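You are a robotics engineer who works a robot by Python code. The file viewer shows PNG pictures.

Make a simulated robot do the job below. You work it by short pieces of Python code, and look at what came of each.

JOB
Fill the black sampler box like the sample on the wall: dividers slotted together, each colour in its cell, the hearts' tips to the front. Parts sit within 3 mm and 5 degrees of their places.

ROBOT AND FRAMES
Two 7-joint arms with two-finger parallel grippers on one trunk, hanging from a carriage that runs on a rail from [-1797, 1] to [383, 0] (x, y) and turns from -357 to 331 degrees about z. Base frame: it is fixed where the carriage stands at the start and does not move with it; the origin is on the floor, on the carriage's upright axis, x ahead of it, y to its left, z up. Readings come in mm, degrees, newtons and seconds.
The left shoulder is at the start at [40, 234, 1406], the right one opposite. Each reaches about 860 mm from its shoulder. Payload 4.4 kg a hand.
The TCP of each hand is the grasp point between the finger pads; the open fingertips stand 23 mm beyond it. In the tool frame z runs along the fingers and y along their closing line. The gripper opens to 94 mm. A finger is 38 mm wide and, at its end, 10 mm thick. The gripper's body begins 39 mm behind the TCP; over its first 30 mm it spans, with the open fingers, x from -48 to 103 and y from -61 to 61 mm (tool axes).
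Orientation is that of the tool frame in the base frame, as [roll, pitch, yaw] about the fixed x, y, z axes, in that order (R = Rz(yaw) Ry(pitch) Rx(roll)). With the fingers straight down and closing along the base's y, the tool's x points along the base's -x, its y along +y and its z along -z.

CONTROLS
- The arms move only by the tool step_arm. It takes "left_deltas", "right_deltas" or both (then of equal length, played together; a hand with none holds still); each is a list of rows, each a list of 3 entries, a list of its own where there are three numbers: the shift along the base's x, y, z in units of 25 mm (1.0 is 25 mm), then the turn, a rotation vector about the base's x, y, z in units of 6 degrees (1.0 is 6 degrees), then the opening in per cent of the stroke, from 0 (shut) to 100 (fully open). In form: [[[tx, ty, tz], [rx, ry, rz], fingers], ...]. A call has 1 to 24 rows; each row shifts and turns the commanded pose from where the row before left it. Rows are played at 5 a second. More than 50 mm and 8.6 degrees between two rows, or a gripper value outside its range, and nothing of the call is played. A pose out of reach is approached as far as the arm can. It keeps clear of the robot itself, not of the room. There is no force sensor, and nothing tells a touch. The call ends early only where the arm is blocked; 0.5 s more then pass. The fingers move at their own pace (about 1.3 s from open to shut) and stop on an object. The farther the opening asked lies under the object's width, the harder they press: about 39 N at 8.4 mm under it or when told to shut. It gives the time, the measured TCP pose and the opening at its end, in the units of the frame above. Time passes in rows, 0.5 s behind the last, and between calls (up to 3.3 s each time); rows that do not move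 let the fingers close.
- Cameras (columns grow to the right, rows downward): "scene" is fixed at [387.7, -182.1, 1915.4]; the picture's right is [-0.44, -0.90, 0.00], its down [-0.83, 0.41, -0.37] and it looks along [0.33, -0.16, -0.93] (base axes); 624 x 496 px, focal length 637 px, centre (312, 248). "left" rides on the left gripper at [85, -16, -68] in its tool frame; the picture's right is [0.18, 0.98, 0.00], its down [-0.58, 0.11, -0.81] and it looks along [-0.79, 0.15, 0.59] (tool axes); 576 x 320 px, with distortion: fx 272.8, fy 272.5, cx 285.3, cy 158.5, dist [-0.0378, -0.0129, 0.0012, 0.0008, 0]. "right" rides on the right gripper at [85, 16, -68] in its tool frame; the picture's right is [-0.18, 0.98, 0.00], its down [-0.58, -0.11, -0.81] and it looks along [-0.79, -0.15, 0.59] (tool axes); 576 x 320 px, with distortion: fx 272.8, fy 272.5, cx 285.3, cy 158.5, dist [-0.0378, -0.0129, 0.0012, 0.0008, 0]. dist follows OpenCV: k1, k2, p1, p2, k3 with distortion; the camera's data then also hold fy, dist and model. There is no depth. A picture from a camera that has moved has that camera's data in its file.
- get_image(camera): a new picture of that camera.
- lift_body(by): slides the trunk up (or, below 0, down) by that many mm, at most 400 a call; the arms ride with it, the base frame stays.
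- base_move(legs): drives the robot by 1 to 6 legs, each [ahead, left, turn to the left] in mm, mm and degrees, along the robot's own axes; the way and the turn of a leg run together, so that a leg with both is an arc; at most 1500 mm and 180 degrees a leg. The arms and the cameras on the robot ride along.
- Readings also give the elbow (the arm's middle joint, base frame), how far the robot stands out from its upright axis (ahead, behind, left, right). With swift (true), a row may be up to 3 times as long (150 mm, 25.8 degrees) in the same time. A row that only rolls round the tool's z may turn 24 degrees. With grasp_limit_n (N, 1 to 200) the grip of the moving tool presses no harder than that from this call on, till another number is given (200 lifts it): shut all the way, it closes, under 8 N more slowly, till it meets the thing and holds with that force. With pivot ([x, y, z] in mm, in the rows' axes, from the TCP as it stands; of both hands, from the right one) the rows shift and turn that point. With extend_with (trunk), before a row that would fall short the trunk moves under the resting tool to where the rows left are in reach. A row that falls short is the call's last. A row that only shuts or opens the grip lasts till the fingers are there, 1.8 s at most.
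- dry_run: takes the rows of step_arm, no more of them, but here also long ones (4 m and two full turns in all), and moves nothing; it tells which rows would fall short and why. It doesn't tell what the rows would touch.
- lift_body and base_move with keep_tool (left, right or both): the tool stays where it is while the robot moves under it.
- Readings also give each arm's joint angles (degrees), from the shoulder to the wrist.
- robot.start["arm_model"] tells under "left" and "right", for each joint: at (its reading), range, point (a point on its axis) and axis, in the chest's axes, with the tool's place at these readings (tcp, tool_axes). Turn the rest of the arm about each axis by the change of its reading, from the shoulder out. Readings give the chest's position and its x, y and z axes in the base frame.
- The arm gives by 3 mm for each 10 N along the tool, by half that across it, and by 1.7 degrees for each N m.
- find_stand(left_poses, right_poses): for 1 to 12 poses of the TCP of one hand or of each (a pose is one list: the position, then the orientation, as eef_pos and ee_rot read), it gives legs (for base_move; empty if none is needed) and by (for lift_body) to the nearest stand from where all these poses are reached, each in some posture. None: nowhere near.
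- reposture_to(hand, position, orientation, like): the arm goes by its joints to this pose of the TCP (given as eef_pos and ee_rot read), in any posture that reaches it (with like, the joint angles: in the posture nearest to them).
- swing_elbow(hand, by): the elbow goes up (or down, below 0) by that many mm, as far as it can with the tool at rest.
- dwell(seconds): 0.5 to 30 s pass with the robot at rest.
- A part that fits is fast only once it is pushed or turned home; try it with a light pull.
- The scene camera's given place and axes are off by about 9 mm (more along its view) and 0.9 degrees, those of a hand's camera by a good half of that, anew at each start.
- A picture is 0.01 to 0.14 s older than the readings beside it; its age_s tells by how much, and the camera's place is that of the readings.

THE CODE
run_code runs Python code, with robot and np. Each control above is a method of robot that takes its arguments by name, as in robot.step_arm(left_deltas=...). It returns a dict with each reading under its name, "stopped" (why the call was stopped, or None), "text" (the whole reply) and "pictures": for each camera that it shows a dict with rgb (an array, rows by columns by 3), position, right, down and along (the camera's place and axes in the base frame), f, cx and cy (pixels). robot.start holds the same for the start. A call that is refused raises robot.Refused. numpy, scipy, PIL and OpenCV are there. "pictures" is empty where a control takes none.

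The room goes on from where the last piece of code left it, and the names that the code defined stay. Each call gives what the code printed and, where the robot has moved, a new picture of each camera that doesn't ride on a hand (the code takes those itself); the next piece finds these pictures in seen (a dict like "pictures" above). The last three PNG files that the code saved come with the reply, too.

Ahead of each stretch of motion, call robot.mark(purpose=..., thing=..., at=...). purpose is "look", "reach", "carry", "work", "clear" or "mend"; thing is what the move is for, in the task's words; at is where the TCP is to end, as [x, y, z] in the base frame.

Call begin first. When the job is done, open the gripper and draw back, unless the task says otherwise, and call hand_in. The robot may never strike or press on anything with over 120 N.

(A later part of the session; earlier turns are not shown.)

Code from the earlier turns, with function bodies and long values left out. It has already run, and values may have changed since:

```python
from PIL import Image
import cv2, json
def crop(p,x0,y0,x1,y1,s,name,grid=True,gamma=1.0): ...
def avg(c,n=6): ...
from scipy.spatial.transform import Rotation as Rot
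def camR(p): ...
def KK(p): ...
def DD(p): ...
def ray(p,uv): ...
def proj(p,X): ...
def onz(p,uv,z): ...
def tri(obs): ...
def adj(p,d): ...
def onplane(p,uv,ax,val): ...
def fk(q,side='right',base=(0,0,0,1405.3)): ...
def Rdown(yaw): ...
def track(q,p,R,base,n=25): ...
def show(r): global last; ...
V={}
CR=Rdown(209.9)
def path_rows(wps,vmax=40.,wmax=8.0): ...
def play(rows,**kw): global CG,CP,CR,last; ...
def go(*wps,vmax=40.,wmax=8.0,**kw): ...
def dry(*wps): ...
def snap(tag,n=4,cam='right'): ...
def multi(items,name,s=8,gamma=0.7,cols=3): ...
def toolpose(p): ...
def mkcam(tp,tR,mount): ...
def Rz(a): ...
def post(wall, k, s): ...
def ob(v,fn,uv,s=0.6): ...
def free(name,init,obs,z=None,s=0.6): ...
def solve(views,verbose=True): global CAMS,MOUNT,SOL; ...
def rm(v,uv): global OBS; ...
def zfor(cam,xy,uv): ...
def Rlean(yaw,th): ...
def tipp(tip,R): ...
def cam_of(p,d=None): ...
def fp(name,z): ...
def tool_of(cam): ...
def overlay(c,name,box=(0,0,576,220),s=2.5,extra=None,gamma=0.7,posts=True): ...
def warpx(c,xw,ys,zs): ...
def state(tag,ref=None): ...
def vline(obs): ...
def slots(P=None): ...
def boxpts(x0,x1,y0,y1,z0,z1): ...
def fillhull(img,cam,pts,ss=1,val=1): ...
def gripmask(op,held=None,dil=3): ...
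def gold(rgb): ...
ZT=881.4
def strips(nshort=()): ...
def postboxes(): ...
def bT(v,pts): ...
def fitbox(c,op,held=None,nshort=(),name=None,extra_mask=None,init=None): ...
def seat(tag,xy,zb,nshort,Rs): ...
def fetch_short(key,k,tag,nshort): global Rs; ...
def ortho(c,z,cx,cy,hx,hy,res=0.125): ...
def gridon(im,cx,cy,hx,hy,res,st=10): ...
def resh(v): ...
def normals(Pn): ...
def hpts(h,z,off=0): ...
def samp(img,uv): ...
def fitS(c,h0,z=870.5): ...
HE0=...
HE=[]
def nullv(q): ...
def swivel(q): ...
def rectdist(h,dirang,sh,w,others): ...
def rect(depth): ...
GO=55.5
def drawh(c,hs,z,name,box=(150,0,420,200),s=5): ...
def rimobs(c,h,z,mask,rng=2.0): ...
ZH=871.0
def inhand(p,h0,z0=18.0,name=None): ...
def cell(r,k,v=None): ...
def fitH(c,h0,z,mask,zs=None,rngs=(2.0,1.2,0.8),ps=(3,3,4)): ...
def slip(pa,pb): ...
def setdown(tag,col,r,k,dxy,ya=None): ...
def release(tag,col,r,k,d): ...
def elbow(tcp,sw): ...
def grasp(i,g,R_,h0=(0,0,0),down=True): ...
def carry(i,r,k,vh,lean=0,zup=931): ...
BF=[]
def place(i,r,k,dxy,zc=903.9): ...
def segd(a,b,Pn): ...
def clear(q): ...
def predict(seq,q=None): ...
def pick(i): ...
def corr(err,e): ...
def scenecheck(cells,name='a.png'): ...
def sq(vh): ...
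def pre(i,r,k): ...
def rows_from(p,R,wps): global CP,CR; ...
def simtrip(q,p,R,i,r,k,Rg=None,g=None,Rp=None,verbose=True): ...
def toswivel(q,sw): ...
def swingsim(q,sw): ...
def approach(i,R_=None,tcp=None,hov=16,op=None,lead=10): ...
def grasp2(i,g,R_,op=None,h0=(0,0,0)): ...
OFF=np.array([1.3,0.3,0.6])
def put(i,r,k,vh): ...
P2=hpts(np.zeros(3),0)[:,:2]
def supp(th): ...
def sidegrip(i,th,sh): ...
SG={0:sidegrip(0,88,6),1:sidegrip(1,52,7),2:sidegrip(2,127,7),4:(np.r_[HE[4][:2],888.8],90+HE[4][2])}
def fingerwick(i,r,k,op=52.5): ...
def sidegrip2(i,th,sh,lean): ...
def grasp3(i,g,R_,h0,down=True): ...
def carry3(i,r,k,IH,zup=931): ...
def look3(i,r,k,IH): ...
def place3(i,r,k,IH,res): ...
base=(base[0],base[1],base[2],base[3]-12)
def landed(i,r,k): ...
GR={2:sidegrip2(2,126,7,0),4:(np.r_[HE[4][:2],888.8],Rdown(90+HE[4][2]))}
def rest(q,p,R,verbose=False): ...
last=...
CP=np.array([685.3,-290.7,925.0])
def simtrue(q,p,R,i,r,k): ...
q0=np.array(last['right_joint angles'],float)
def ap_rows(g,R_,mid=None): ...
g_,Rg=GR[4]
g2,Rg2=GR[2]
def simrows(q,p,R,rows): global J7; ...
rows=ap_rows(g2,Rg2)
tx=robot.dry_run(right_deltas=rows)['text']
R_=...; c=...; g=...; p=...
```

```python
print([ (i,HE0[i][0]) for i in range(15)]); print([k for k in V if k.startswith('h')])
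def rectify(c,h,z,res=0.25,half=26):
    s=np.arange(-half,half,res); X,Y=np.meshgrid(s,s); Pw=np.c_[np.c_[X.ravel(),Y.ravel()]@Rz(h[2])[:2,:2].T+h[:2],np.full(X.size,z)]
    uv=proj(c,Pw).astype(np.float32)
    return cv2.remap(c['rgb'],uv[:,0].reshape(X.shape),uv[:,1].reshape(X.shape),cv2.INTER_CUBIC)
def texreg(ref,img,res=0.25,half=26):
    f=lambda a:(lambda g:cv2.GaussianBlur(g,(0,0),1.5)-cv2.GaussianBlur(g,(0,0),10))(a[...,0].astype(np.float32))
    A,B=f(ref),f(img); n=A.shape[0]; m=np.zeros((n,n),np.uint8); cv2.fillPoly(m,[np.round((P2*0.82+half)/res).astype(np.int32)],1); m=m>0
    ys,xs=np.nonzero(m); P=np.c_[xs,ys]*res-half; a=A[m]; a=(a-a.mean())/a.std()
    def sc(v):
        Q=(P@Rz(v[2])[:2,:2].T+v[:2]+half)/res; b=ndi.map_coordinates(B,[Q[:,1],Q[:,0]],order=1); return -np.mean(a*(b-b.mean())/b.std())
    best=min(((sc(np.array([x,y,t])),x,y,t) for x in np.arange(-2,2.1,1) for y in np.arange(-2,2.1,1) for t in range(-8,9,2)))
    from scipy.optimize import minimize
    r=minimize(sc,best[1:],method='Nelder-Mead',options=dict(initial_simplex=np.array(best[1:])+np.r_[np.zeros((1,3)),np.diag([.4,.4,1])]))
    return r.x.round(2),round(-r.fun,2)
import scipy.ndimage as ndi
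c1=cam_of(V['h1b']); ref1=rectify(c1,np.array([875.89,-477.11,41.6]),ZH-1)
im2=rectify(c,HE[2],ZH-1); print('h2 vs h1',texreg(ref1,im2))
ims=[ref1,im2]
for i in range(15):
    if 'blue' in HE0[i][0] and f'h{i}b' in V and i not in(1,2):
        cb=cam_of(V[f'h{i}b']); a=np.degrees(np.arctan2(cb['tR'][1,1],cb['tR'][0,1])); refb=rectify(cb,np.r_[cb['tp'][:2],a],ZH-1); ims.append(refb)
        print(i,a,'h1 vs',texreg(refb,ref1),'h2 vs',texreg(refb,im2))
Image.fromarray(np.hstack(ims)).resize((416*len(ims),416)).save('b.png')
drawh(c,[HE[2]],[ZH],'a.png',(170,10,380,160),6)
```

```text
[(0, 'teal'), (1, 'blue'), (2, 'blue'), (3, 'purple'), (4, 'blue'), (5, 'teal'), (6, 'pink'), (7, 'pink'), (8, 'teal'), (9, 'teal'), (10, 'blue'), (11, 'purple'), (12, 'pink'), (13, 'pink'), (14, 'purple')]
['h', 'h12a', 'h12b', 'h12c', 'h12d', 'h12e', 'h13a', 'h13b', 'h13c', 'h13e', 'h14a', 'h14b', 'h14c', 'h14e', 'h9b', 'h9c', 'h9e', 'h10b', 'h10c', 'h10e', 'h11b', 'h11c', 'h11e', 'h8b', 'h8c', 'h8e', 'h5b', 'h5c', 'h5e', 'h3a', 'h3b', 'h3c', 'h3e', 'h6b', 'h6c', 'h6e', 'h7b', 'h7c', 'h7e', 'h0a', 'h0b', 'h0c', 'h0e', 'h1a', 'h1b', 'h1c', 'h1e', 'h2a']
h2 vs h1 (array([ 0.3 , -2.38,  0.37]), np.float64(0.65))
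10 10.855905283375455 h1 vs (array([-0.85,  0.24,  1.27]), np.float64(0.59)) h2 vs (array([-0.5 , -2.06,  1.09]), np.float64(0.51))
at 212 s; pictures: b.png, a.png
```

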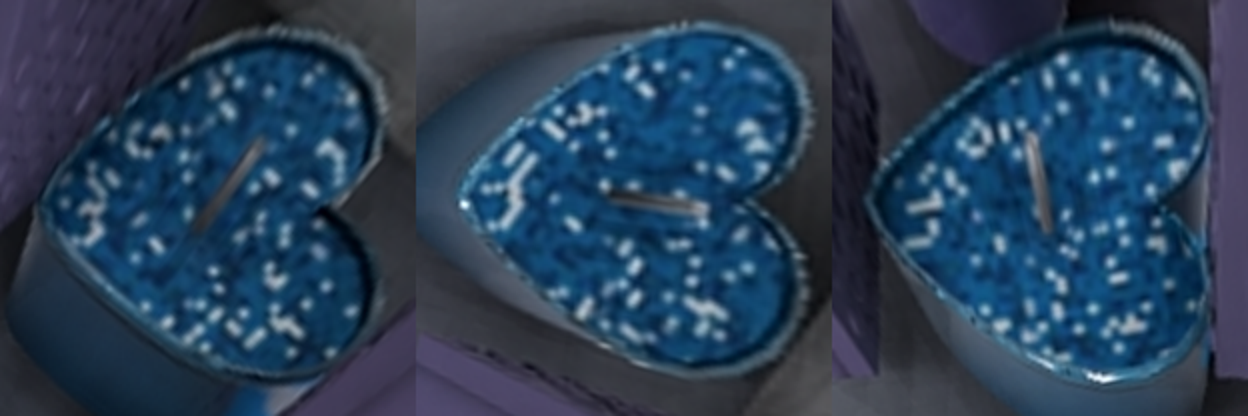

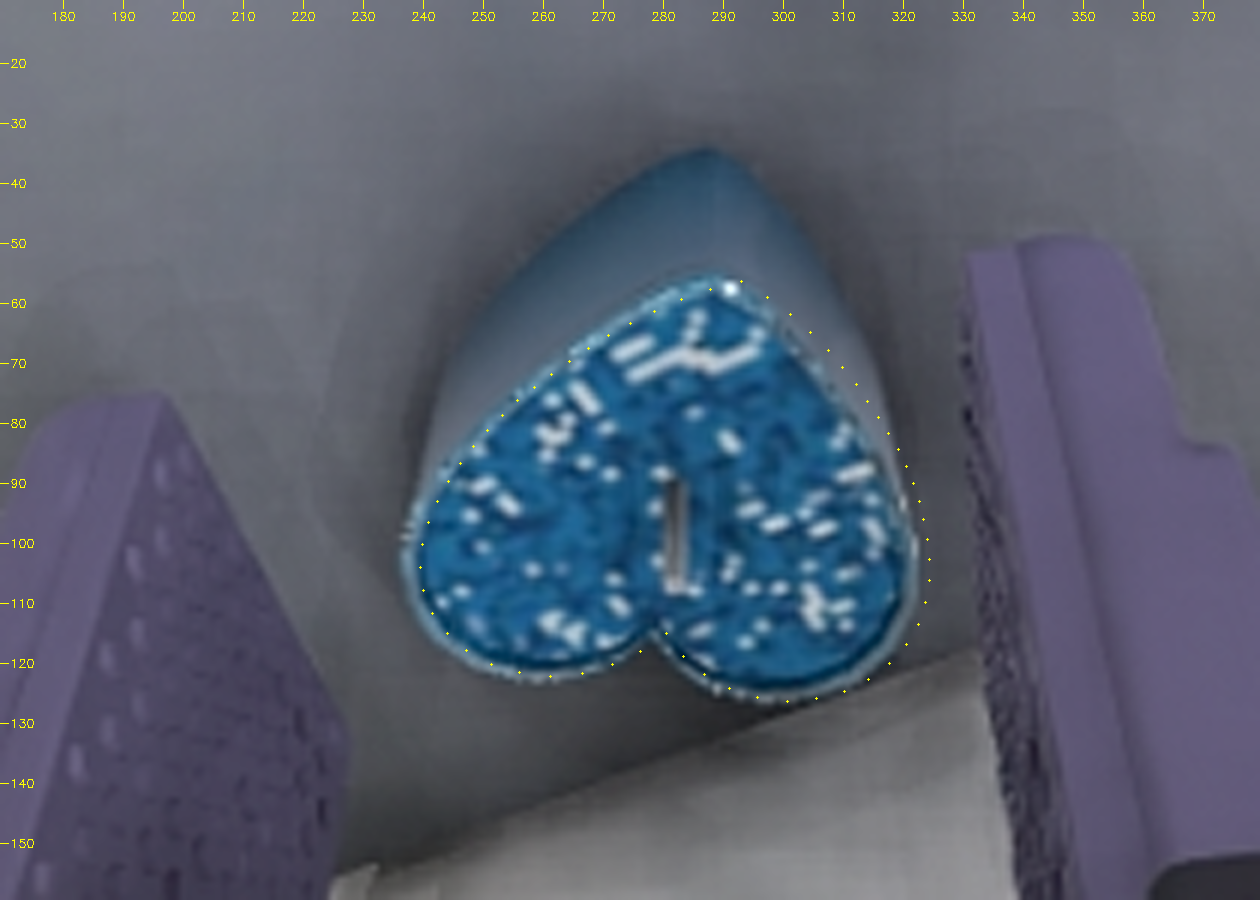

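```python
h0=np.array([875.4,-540.7,-37.2]); print(fitH(c,h0,ZH,gripmask(p['open'],dil=2),rngs=(1.0,0.8,0.6)))
g=g+[0.8,0.3,0.6]
IH=grasp3(2,g,R_,h0)
cb=IH['c']; print('tex',texreg(ref1,rectify(cb,IH['v'][:3],ZH-1)),texreg(refb,rectify(cb,IH['v'][:3],ZH-1)))
```

```text
(array([ 875.67, -540.77,  -35.28,  871.  ]), 67, 0.19593681851096384)
t 214.4 cmd [ 868.6 -540.4  888.8] err [ 1.5  0.  -1.7] [ 0.1  -0.03  0.12] open 42.3 q [7.2, 87.6, -44.6, 60.7, -71.7, 56.6, -166.2] elb [595.4, -493.8, 1221.5] chest z 1255.8 stop None
h2b tcp [ 870.2 -541.2  886.9] tcp-cmd [ 1.5 -0.7 -1.9] rot [ 0.1  -0.04  0.11]
heart [ 876.56 -540.27  -36.43  871.  ] moved [1.16 0.43 0.77] n 47 0.27 in tool [-5.81  2.75 15.94] axis deg -161.18 open 42.3
tex (array([-0.57, -1.01, -0.95]), np.float64(0.61)) (array([-1.36, -0.65, -0.36]), np.float64(0.47))
at 214 s; pictures: scene, b.png
```

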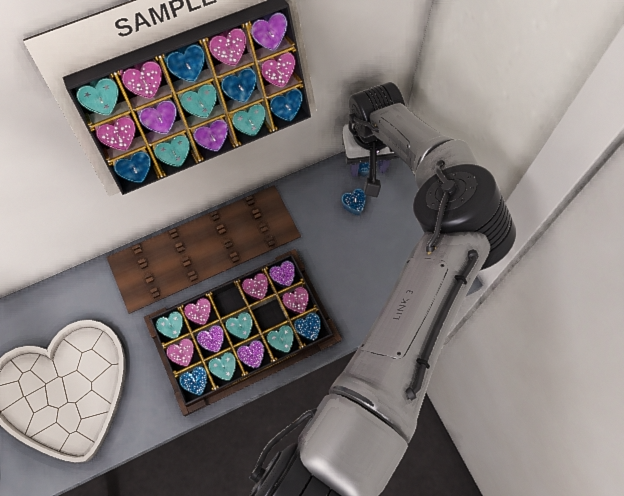

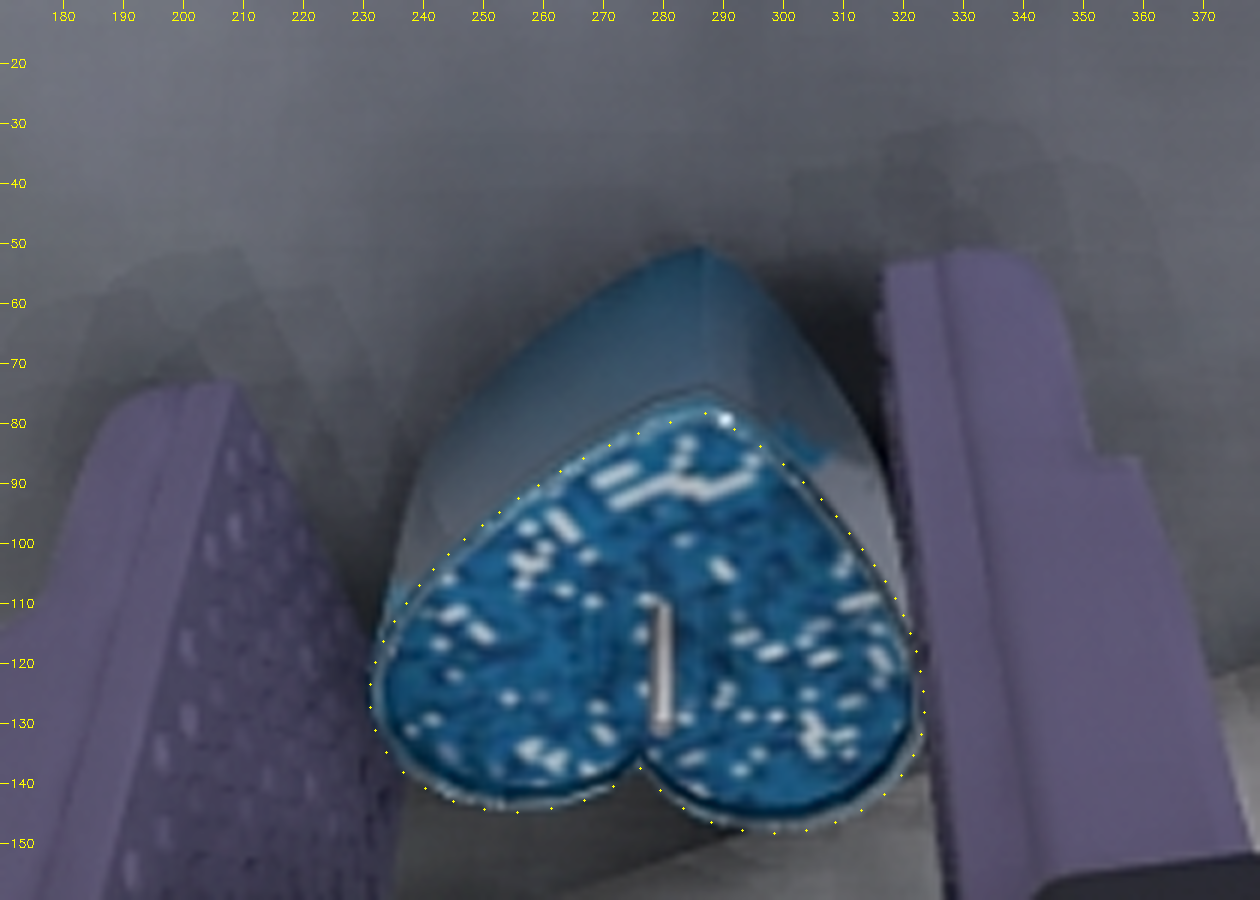

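```python
IH['ax']=Rz(0.4)@IH['ax']
def simcarry(q,p,R,i,r,k):
    g,Rg=GR[i]; Rp=Rz(-HE[i][2])@Rg; t=cell(r,k)+Rz(-HE[i][2])[:2,:2]@(g[:2]-HE[i][:2]); u=(t-p[:2])/np.linalg.norm(t-p[:2])
    p2=p+[-14,0,32]+np.r_[u*3,0]; wps=((p+[-2,0,14],R,0,1),(p2,R,0,1),(np.r_[p2[:2]+[-22,0]+u*14,931],R,0,1),(np.r_[t-u*10,932],Rp,0),(np.r_[t,924],Rp,0,2),(np.r_[t,906],Rp,0,3))
    q,p,R,w2,m2=simrows(q,p,R,rows_from(p,R,wps)); print((r,k),q.round(0),w2,round(m2,1),min(J7)); return q,p,R
q0=np.array(last['right_joint angles'],float)
for c2,c4 in (((1,3),(0,4)),((0,4),(1,3))):
    for dn in (-4,0,4):
        s=simcarry(q0+dn*nullv(q0),CP.copy(),CR,2,*c2); simtrue(*s,4,*c4)
```

```text
(1, 3) [   4.   80.  -31.  122. -114.   73. -131.] [26 49 21] 0.0 -165
   4 [ -1.  99. -51.  84. -70.  41. -76.] [37 52 70] 0.0 | (0, 4) [ -13.   97.  -31.  129. -115.   53.  -14.] [33 53 70] 0.0
(1, 3) [  -1.   78.  -26.  122. -115.   75. -132.] [26 50 21] 0.0 -165
   4 [ -5. 100. -48.  84. -68.  40. -77.] [37 54 71] 0.0 | (0, 4) [ -23.  100.  -23.  129. -115.   49.  -12.] [33 56 71] 0.0
(1, 3) [  -5.   76.  -20.  122. -116.   78. -133.] [26 51 21] 0.0 -165
   4 [ -9. 100. -44.  84. -66.  39. -77.] [37 53 71] 0.0 | (0, 4) [ -35.  108.  -16.  129. -116.   40.   -6.] [33 59 71] 0.0
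(0, 4) [  -5.   97.  -39.  129. -116.   52. -124.] [39 49 21] 0.0 -165
   4 [  1.  99. -52.  84. -70.  42. -76.] [44 51 70] 0.0 | (1, 3) [   1.   76.  -25.  121. -115.   77.  -23.] [27 51 70] 0.0
(0, 4) [ -10.   98.  -35.  129. -116.   51. -123.] [39 50 21] 0.0 -165
   4 [ -3.  99. -49.  84. -69.  41. -76.] [44 53 70] 0.0 | (1, 3) [  -5.   73.  -17.  121. -116.   81.  -25.] [27 54 71] 0.0
(0, 4) [ -16.   99.  -30.  129. -116.   49. -122.] [39 51 21] 0.0 -165
   4 [ -7. 100. -46.  84. -67.  40. -77.] [44 55 71] 0.0 | (1, 3) [ -57.  110.   13.  121. -107.   45.   -9.] [27 57 71] 0.0
at 214 s; pictures: none, as the robot has not moved
```

```python
res=carry3(2,1,3,IH)
print(robot.dry_run(right_deltas=[[[0,0,-0.8],[0,0,0],0]])['text'])
```

```text
sim [  -0.   80.  -25.  124. -112.   75. -131.] [26 50 21] 0.0 13
t 217.5 cmd [ 732.  -208.9  923.4] err [ 0.6 -1.   0.8] [-0.06 -0.13  0.04] open 42.3 q [-1.0, 81.2, -24.6, 124.0, -112.5, 74.4, -130.4] elb [593.7, -487.2, 1185.0] chest z 1255.8 stop None
h2c tcp [ 732.4 -209.8  923.4] tcp-cmd [ 0.5 -1.  -0. ] rot [-0.   -0.15  0.09]
slip ((0, 0), 0.85)
box [ 686.57 -203.42    0.75   -0.35] sd [0.06 0.05 0.07 0.03] rms 0.071 15253
heart - cell [-1.27 -1.58] deg 0.4 tip above grid 18.1
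every row is in reach
at 217 s; pictures: scene, a.png
```

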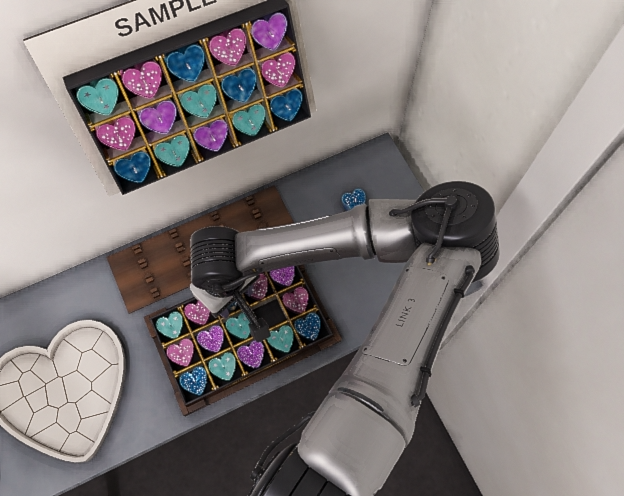

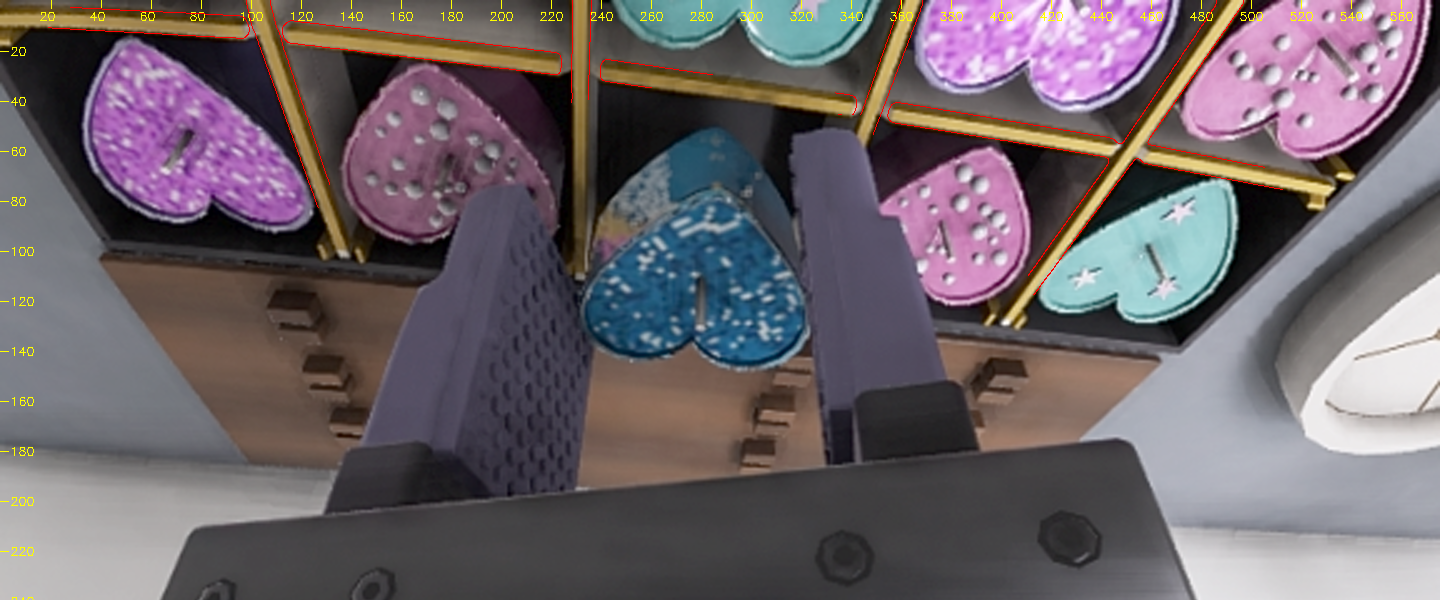

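```python
OFF=np.array([0.7,-0.9,-0.3])
place3(2,1,3,IH,res)
ce=cam_of(V['h2e']); print('tex',texreg(ref1,rectify(ce,np.r_[cell(1,3,BF[-1]),BF[-1][3]],877.9-1+BF[-1][2])))
```

```text
t 218.7 cmd [ 733.2 -207.3  906.4] err [ 1.5 -1.6 -1.2] [ 0.07 -0.19  0.04] open 52.4 q [-0.8, 78.6, -25.7, 122.0, -114.6, 74.4, -131.4] elb [590.3, -484.0, 1165.3] chest z 1255.8 stop None
h2e tcp [ 734.1 -208.8  905.3] tcp-cmd [ 0.9 -1.5 -1.1] rot [ 0.06 -0.14  0.06]
box [ 685.82 -203.28    0.49   -0.39] sd [0.05 0.04 0.05 0.03] rms 0.096 17280
LANDED h2 [ 1.31 -0.46] deg -1.7 n 79 0.18 | tcp-cell [-3.48 -5.19] tip above grid 0.4
tex (array([ 1.06, -1.59, -2.17]), np.float64(0.64))
at 219 s; pictures: scene, h2.png
```

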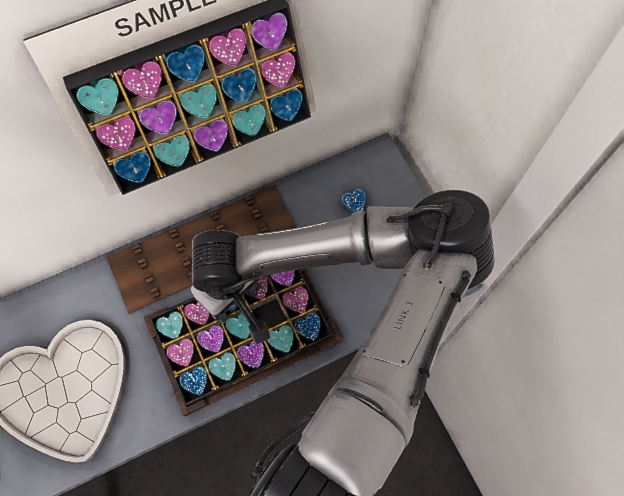

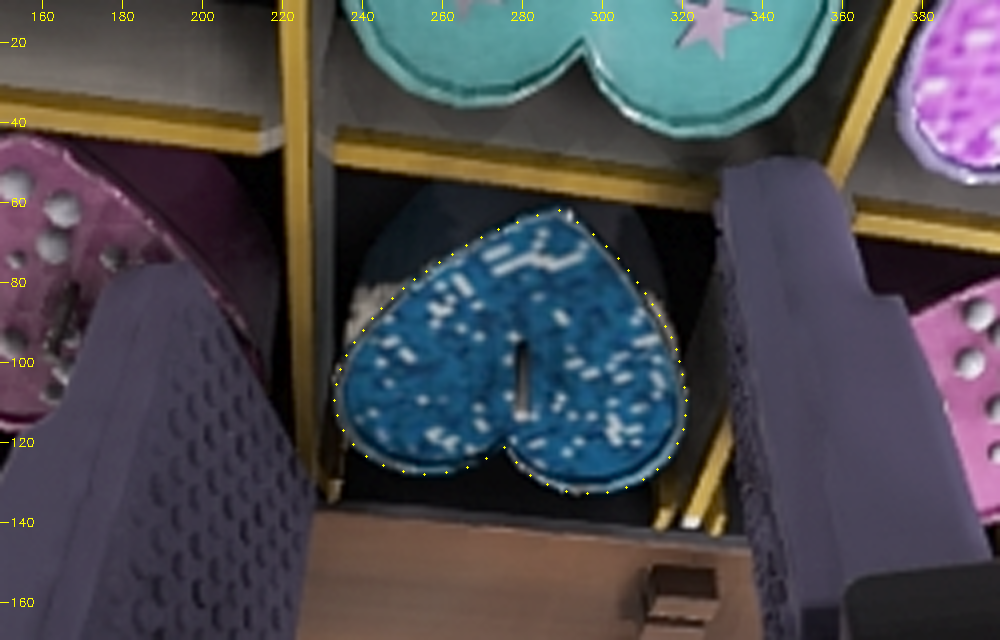

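```python
OFF=np.array([0.9,-1.0,-0.8])
q0=np.array(last['right_joint angles'],float)
q1,p1,R1,w,m=simtrip(q0,CP.copy(),CR,4,0,4)
if w.min()>10 and m<1:
    vh=sq(pick(4))
    q0=np.array(last['right_joint angles'],float); p=CP.copy(); t=cell(0,4); u=(t-p[:2])/np.linalg.norm(t-p[:2])
    rows=rows_from(p,CR,((p+[0,0,12],CR,0,1),(np.r_[p[:2]+u*4,931],CR,0,1),(np.r_[t-u*10,932],Rdown(90),0),(np.r_[t,924],Rdown(90),0,2),(np.r_[t,906],Rdown(90),0,3)))
    q1,_,_,w,m=simrows(q0,p,CR,rows); tx=robot.dry_run(right_deltas=rows)['text']; print(q1.round(0),w,m,tx)
    if 'every row' in tx and w.min()>10 and m<1: res=carry(4,0,4,vh)
```

```text
h4 [ -5. 100. -47.  84. -68.  40. -77.] -140 [36 54 71] 0.0 | cell [ -24.  100.  -22.  129. -115.   49.  -12.] -128 [33 57 71] 0.0
t 224.8 cmd [ 811.2 -484.9  889.6] err [ 0.9 -2.1 -1.6] [0.02 0.3  0.32] open 42.3 q [-4.2, 99.6, -48.7, 84.3, -67.6, 40.2, -77.3] elb [592.8, -494.3, 1289.7] chest z 1255.8 stop None
clear (79, 54, 73)
h4b tcp [ 811.1 -487.2  888.4] tcp-cmd [-0.1 -2.3 -1.2] rot [0.02 0.27 0.31]
in hand [  0.29   0.77   3.73 -17.39] n 33 med 0.18
[ -21.   99.  -24.  129. -115.   50.  -12.] [33 55 72] 4.856703836433968e-13 every row is in reach
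t 227.5 cmd [ 684.9 -255.5  924.8] err [ 1.4 -1.8 -0.3] [-0.    0.    0.06] open 42.3 q [-23.2, 106.4, -24.5, 130.6, -113.2, 44.0, -9.7] elb [619.6, -466.5, 1326.9] chest z 1255.7 stop None
h4c tcp [ 685.3 -257.4  924.2] tcp-cmd [ 0.3 -1.9 -0.6] rot [0.03 0.03 0.06]
slip ((0, 0), 0.99)
box [ 686.02 -204.37   -0.14    0.01] sd [0.12 0.14 0.26 0.07] rms 0.065 6021
heart - cell [-0.56 -0.53] deg -0.0 tip above grid 20.0
at 227 s; pictures: scene, b.png, a.png
```

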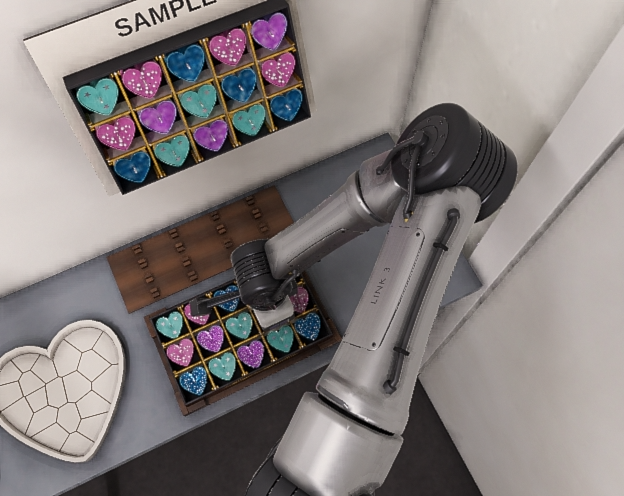

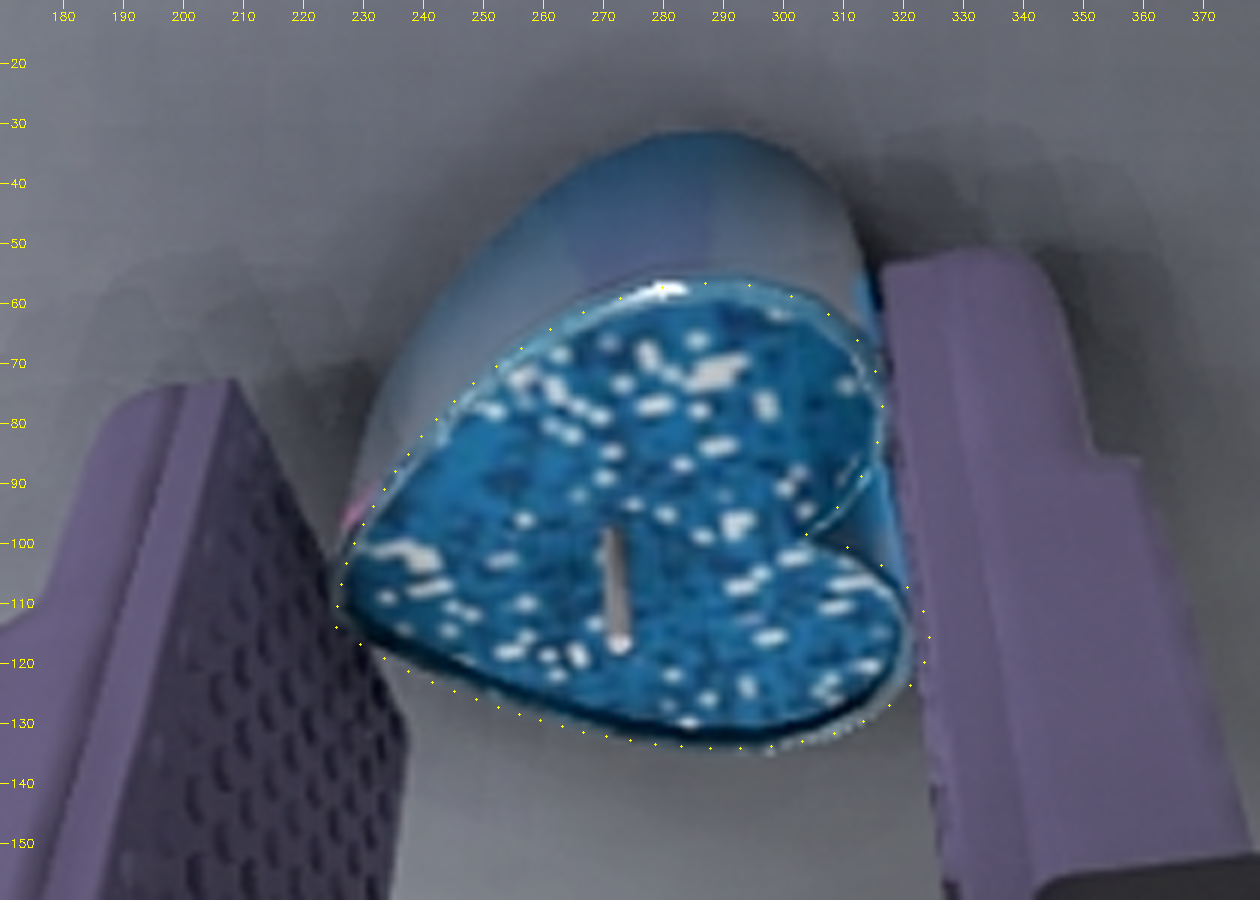

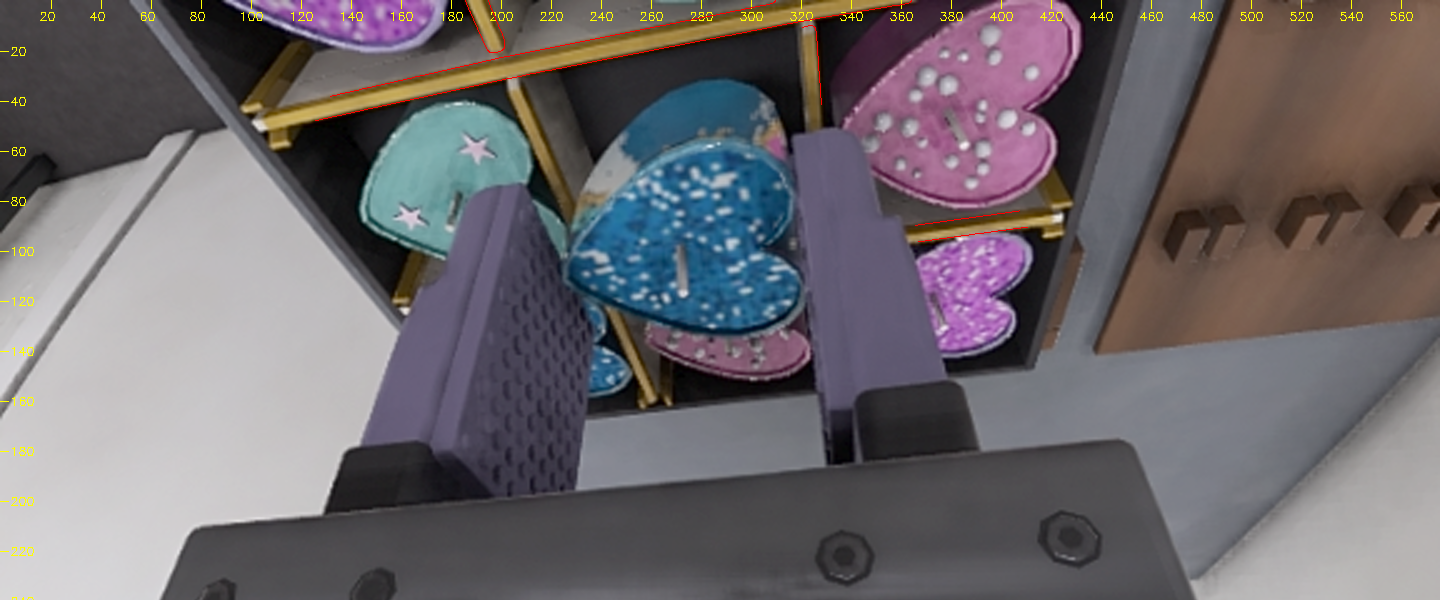

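```python
err,ang,sl,e=res; v=BF[-1]; OFF=np.array([0.5,-1.7,-0.8]); ez=0.5*(e[2]-v[2])+0.5*OFF[2]
place(4,0,4,corr(err,e),ZT+23+1.6-ez)
ce=cam_of(V['h4e']); print('tex',texreg(refb,rectify(ce,np.r_[cell(0,4,BF[-1]),BF[-1][3]],877.9-1+BF[-1][2])))
q0=np.array(last['right_joint angles'],float)
for tgt in ((680,-430,1010),(640,-420,1030),(700,-450,1000),(720,-450,1020)):
    rows=rows_from(CP.copy(),CR,((CP+[0,0,22],CR,GO,1),(np.array(tgt,float),CR,100)))
    q1,_,_,w,m=simrows(q0,CP.copy(),CR,rows); print(tgt,q1.round(0),w,round(m,1),robot.dry_run(right_deltas=rows)['text'])
```

```text
t 229.0 cmd [ 685.8 -254.5  906.6] err [ 0.9 -0.7 -0.7] [ 0.1  -0.   -0.04] open 52.3 q [-26.0, 101.4, -21.3, 128.8, -115.5, 47.2, -10.7] elb [617.0, -475.2, 1300.5] chest z 1255.7 stop None
h4e tcp [ 685.8 -256.3  905.1] tcp-cmd [ 0.1 -1.8 -1.5] rot [0.13 0.03 0.  ]
box [ 686.57 -204.21    0.22    0.02] sd [0.08 0.11 0.17 0.05] rms 0.085 9070
LANDED h4 [-0.96  0.47] deg -0.6 n 84 0.17 | tcp-cell [-0.74 -0.32] tip above grid 0.5
tex (array([-0.97,  0.6 , -0.03]), np.float64(0.65))
(680, -430, 1010) [  4. 128. -67. 123. -68.  24. -68.] [ 80  83 187] 0.0 every row is in reach
(640, -420, 1030) [  5. 134. -71. 130. -70.  20. -67.] [101  83 191] 0.0 every row is in reach
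(700, -450, 1000) [  6. 125. -67. 117. -65.  27. -73.] [ 67  82 174] 0.0 every row is in reach
(720, -450, 1020) [  8. 125. -65. 114. -63.  33. -75.] [ 47  79 160] 0.0 every row is in reach
at 229 s; pictures: scene, h4.png
```

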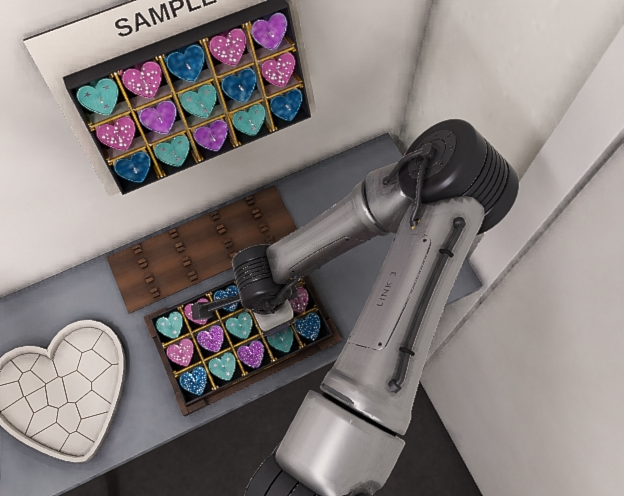

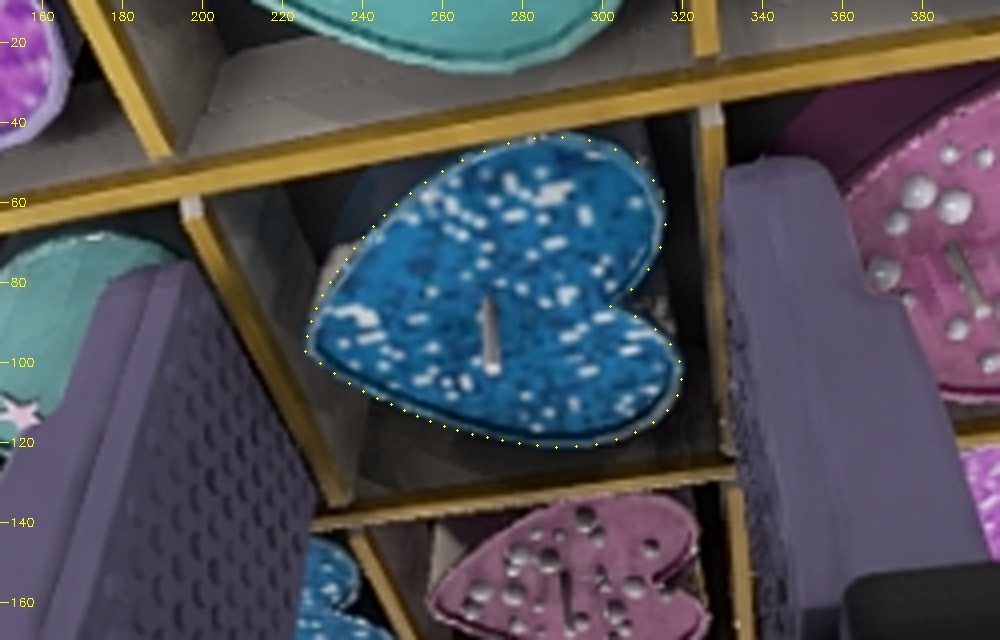

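```python
robot.mark(purpose='clear',thing='sampler box',at=[690.,-450.,1000.])
go((CP+[0,0,22],CR,GO,1),(np.array([690,-450,1000.]),CR,100))
print(clear(last['right_joint angles']))
scenecheck([(r,k) for r in (1,0,-1) for k in range(1,6)])
```

```text
t 231.5 cmd [ 690. -450. 1000.] err [ 0.2 -1.7 -0.9] [ 0.3   0.1  -0.04] open 93.6 q [6.6, 125.7, -69.1, 117.7, -64.9, 25.8, -74.4] elb [535.7, -465.5, 1448.3] chest z 1255.2 stop None
(81, 82, 190)
scene box [ 686.38 -203.55    0.     -0.13]
(1, 1) [-0.8  0.2] 0.1
(1, 2) [0.8 0.9] -0.1
(1, 3) [ 0.7 -0.2] -2.0
(1, 4) [-0.6 -1.2] 0.6
(1, 5) [ 0.1 -0.8] 0.4
(0, 1) [-0.2  1.3] -0.8
(0, 2) [-0.5 -0.5] -0.5
(0, 3) [-0.6 -0.6] -0.2
(0, 4) [-1.3  0.3] 1.4
(0, 5) [-1.7 -0.9] 0.0
(-1, 1) [-0.6 -0.9] 2.5
(-1, 2) [0.3 0. ] -1.6
(-1, 3) [-1.1  1.8] -2.6
(-1, 4) [ 0.7 -1.3] 0.2
(-1, 5) [-0.1  0.6] -0.5
at 232 s; pictures: scene, a.png
```

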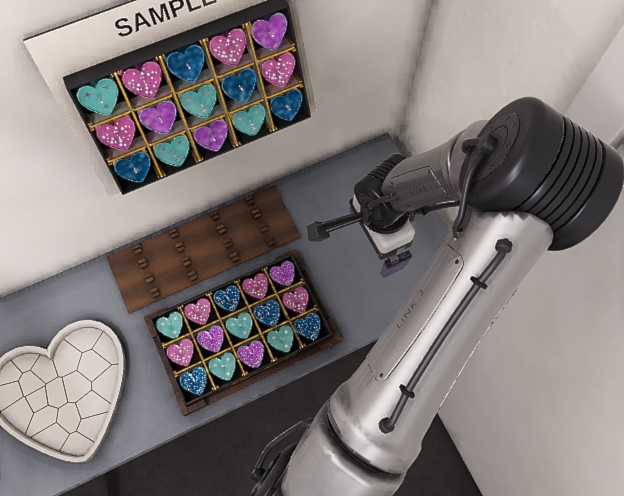

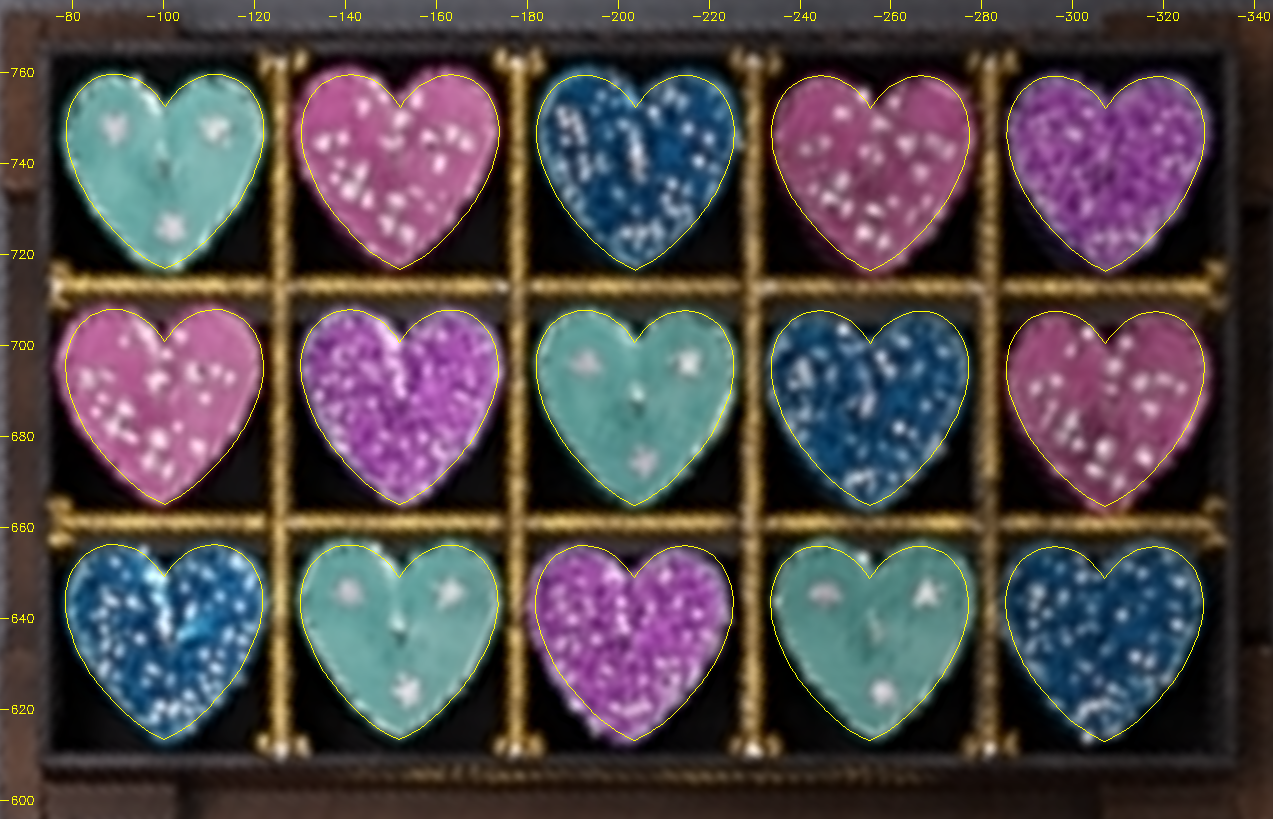

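Request:
hand_in()

```text
Handed in.
```

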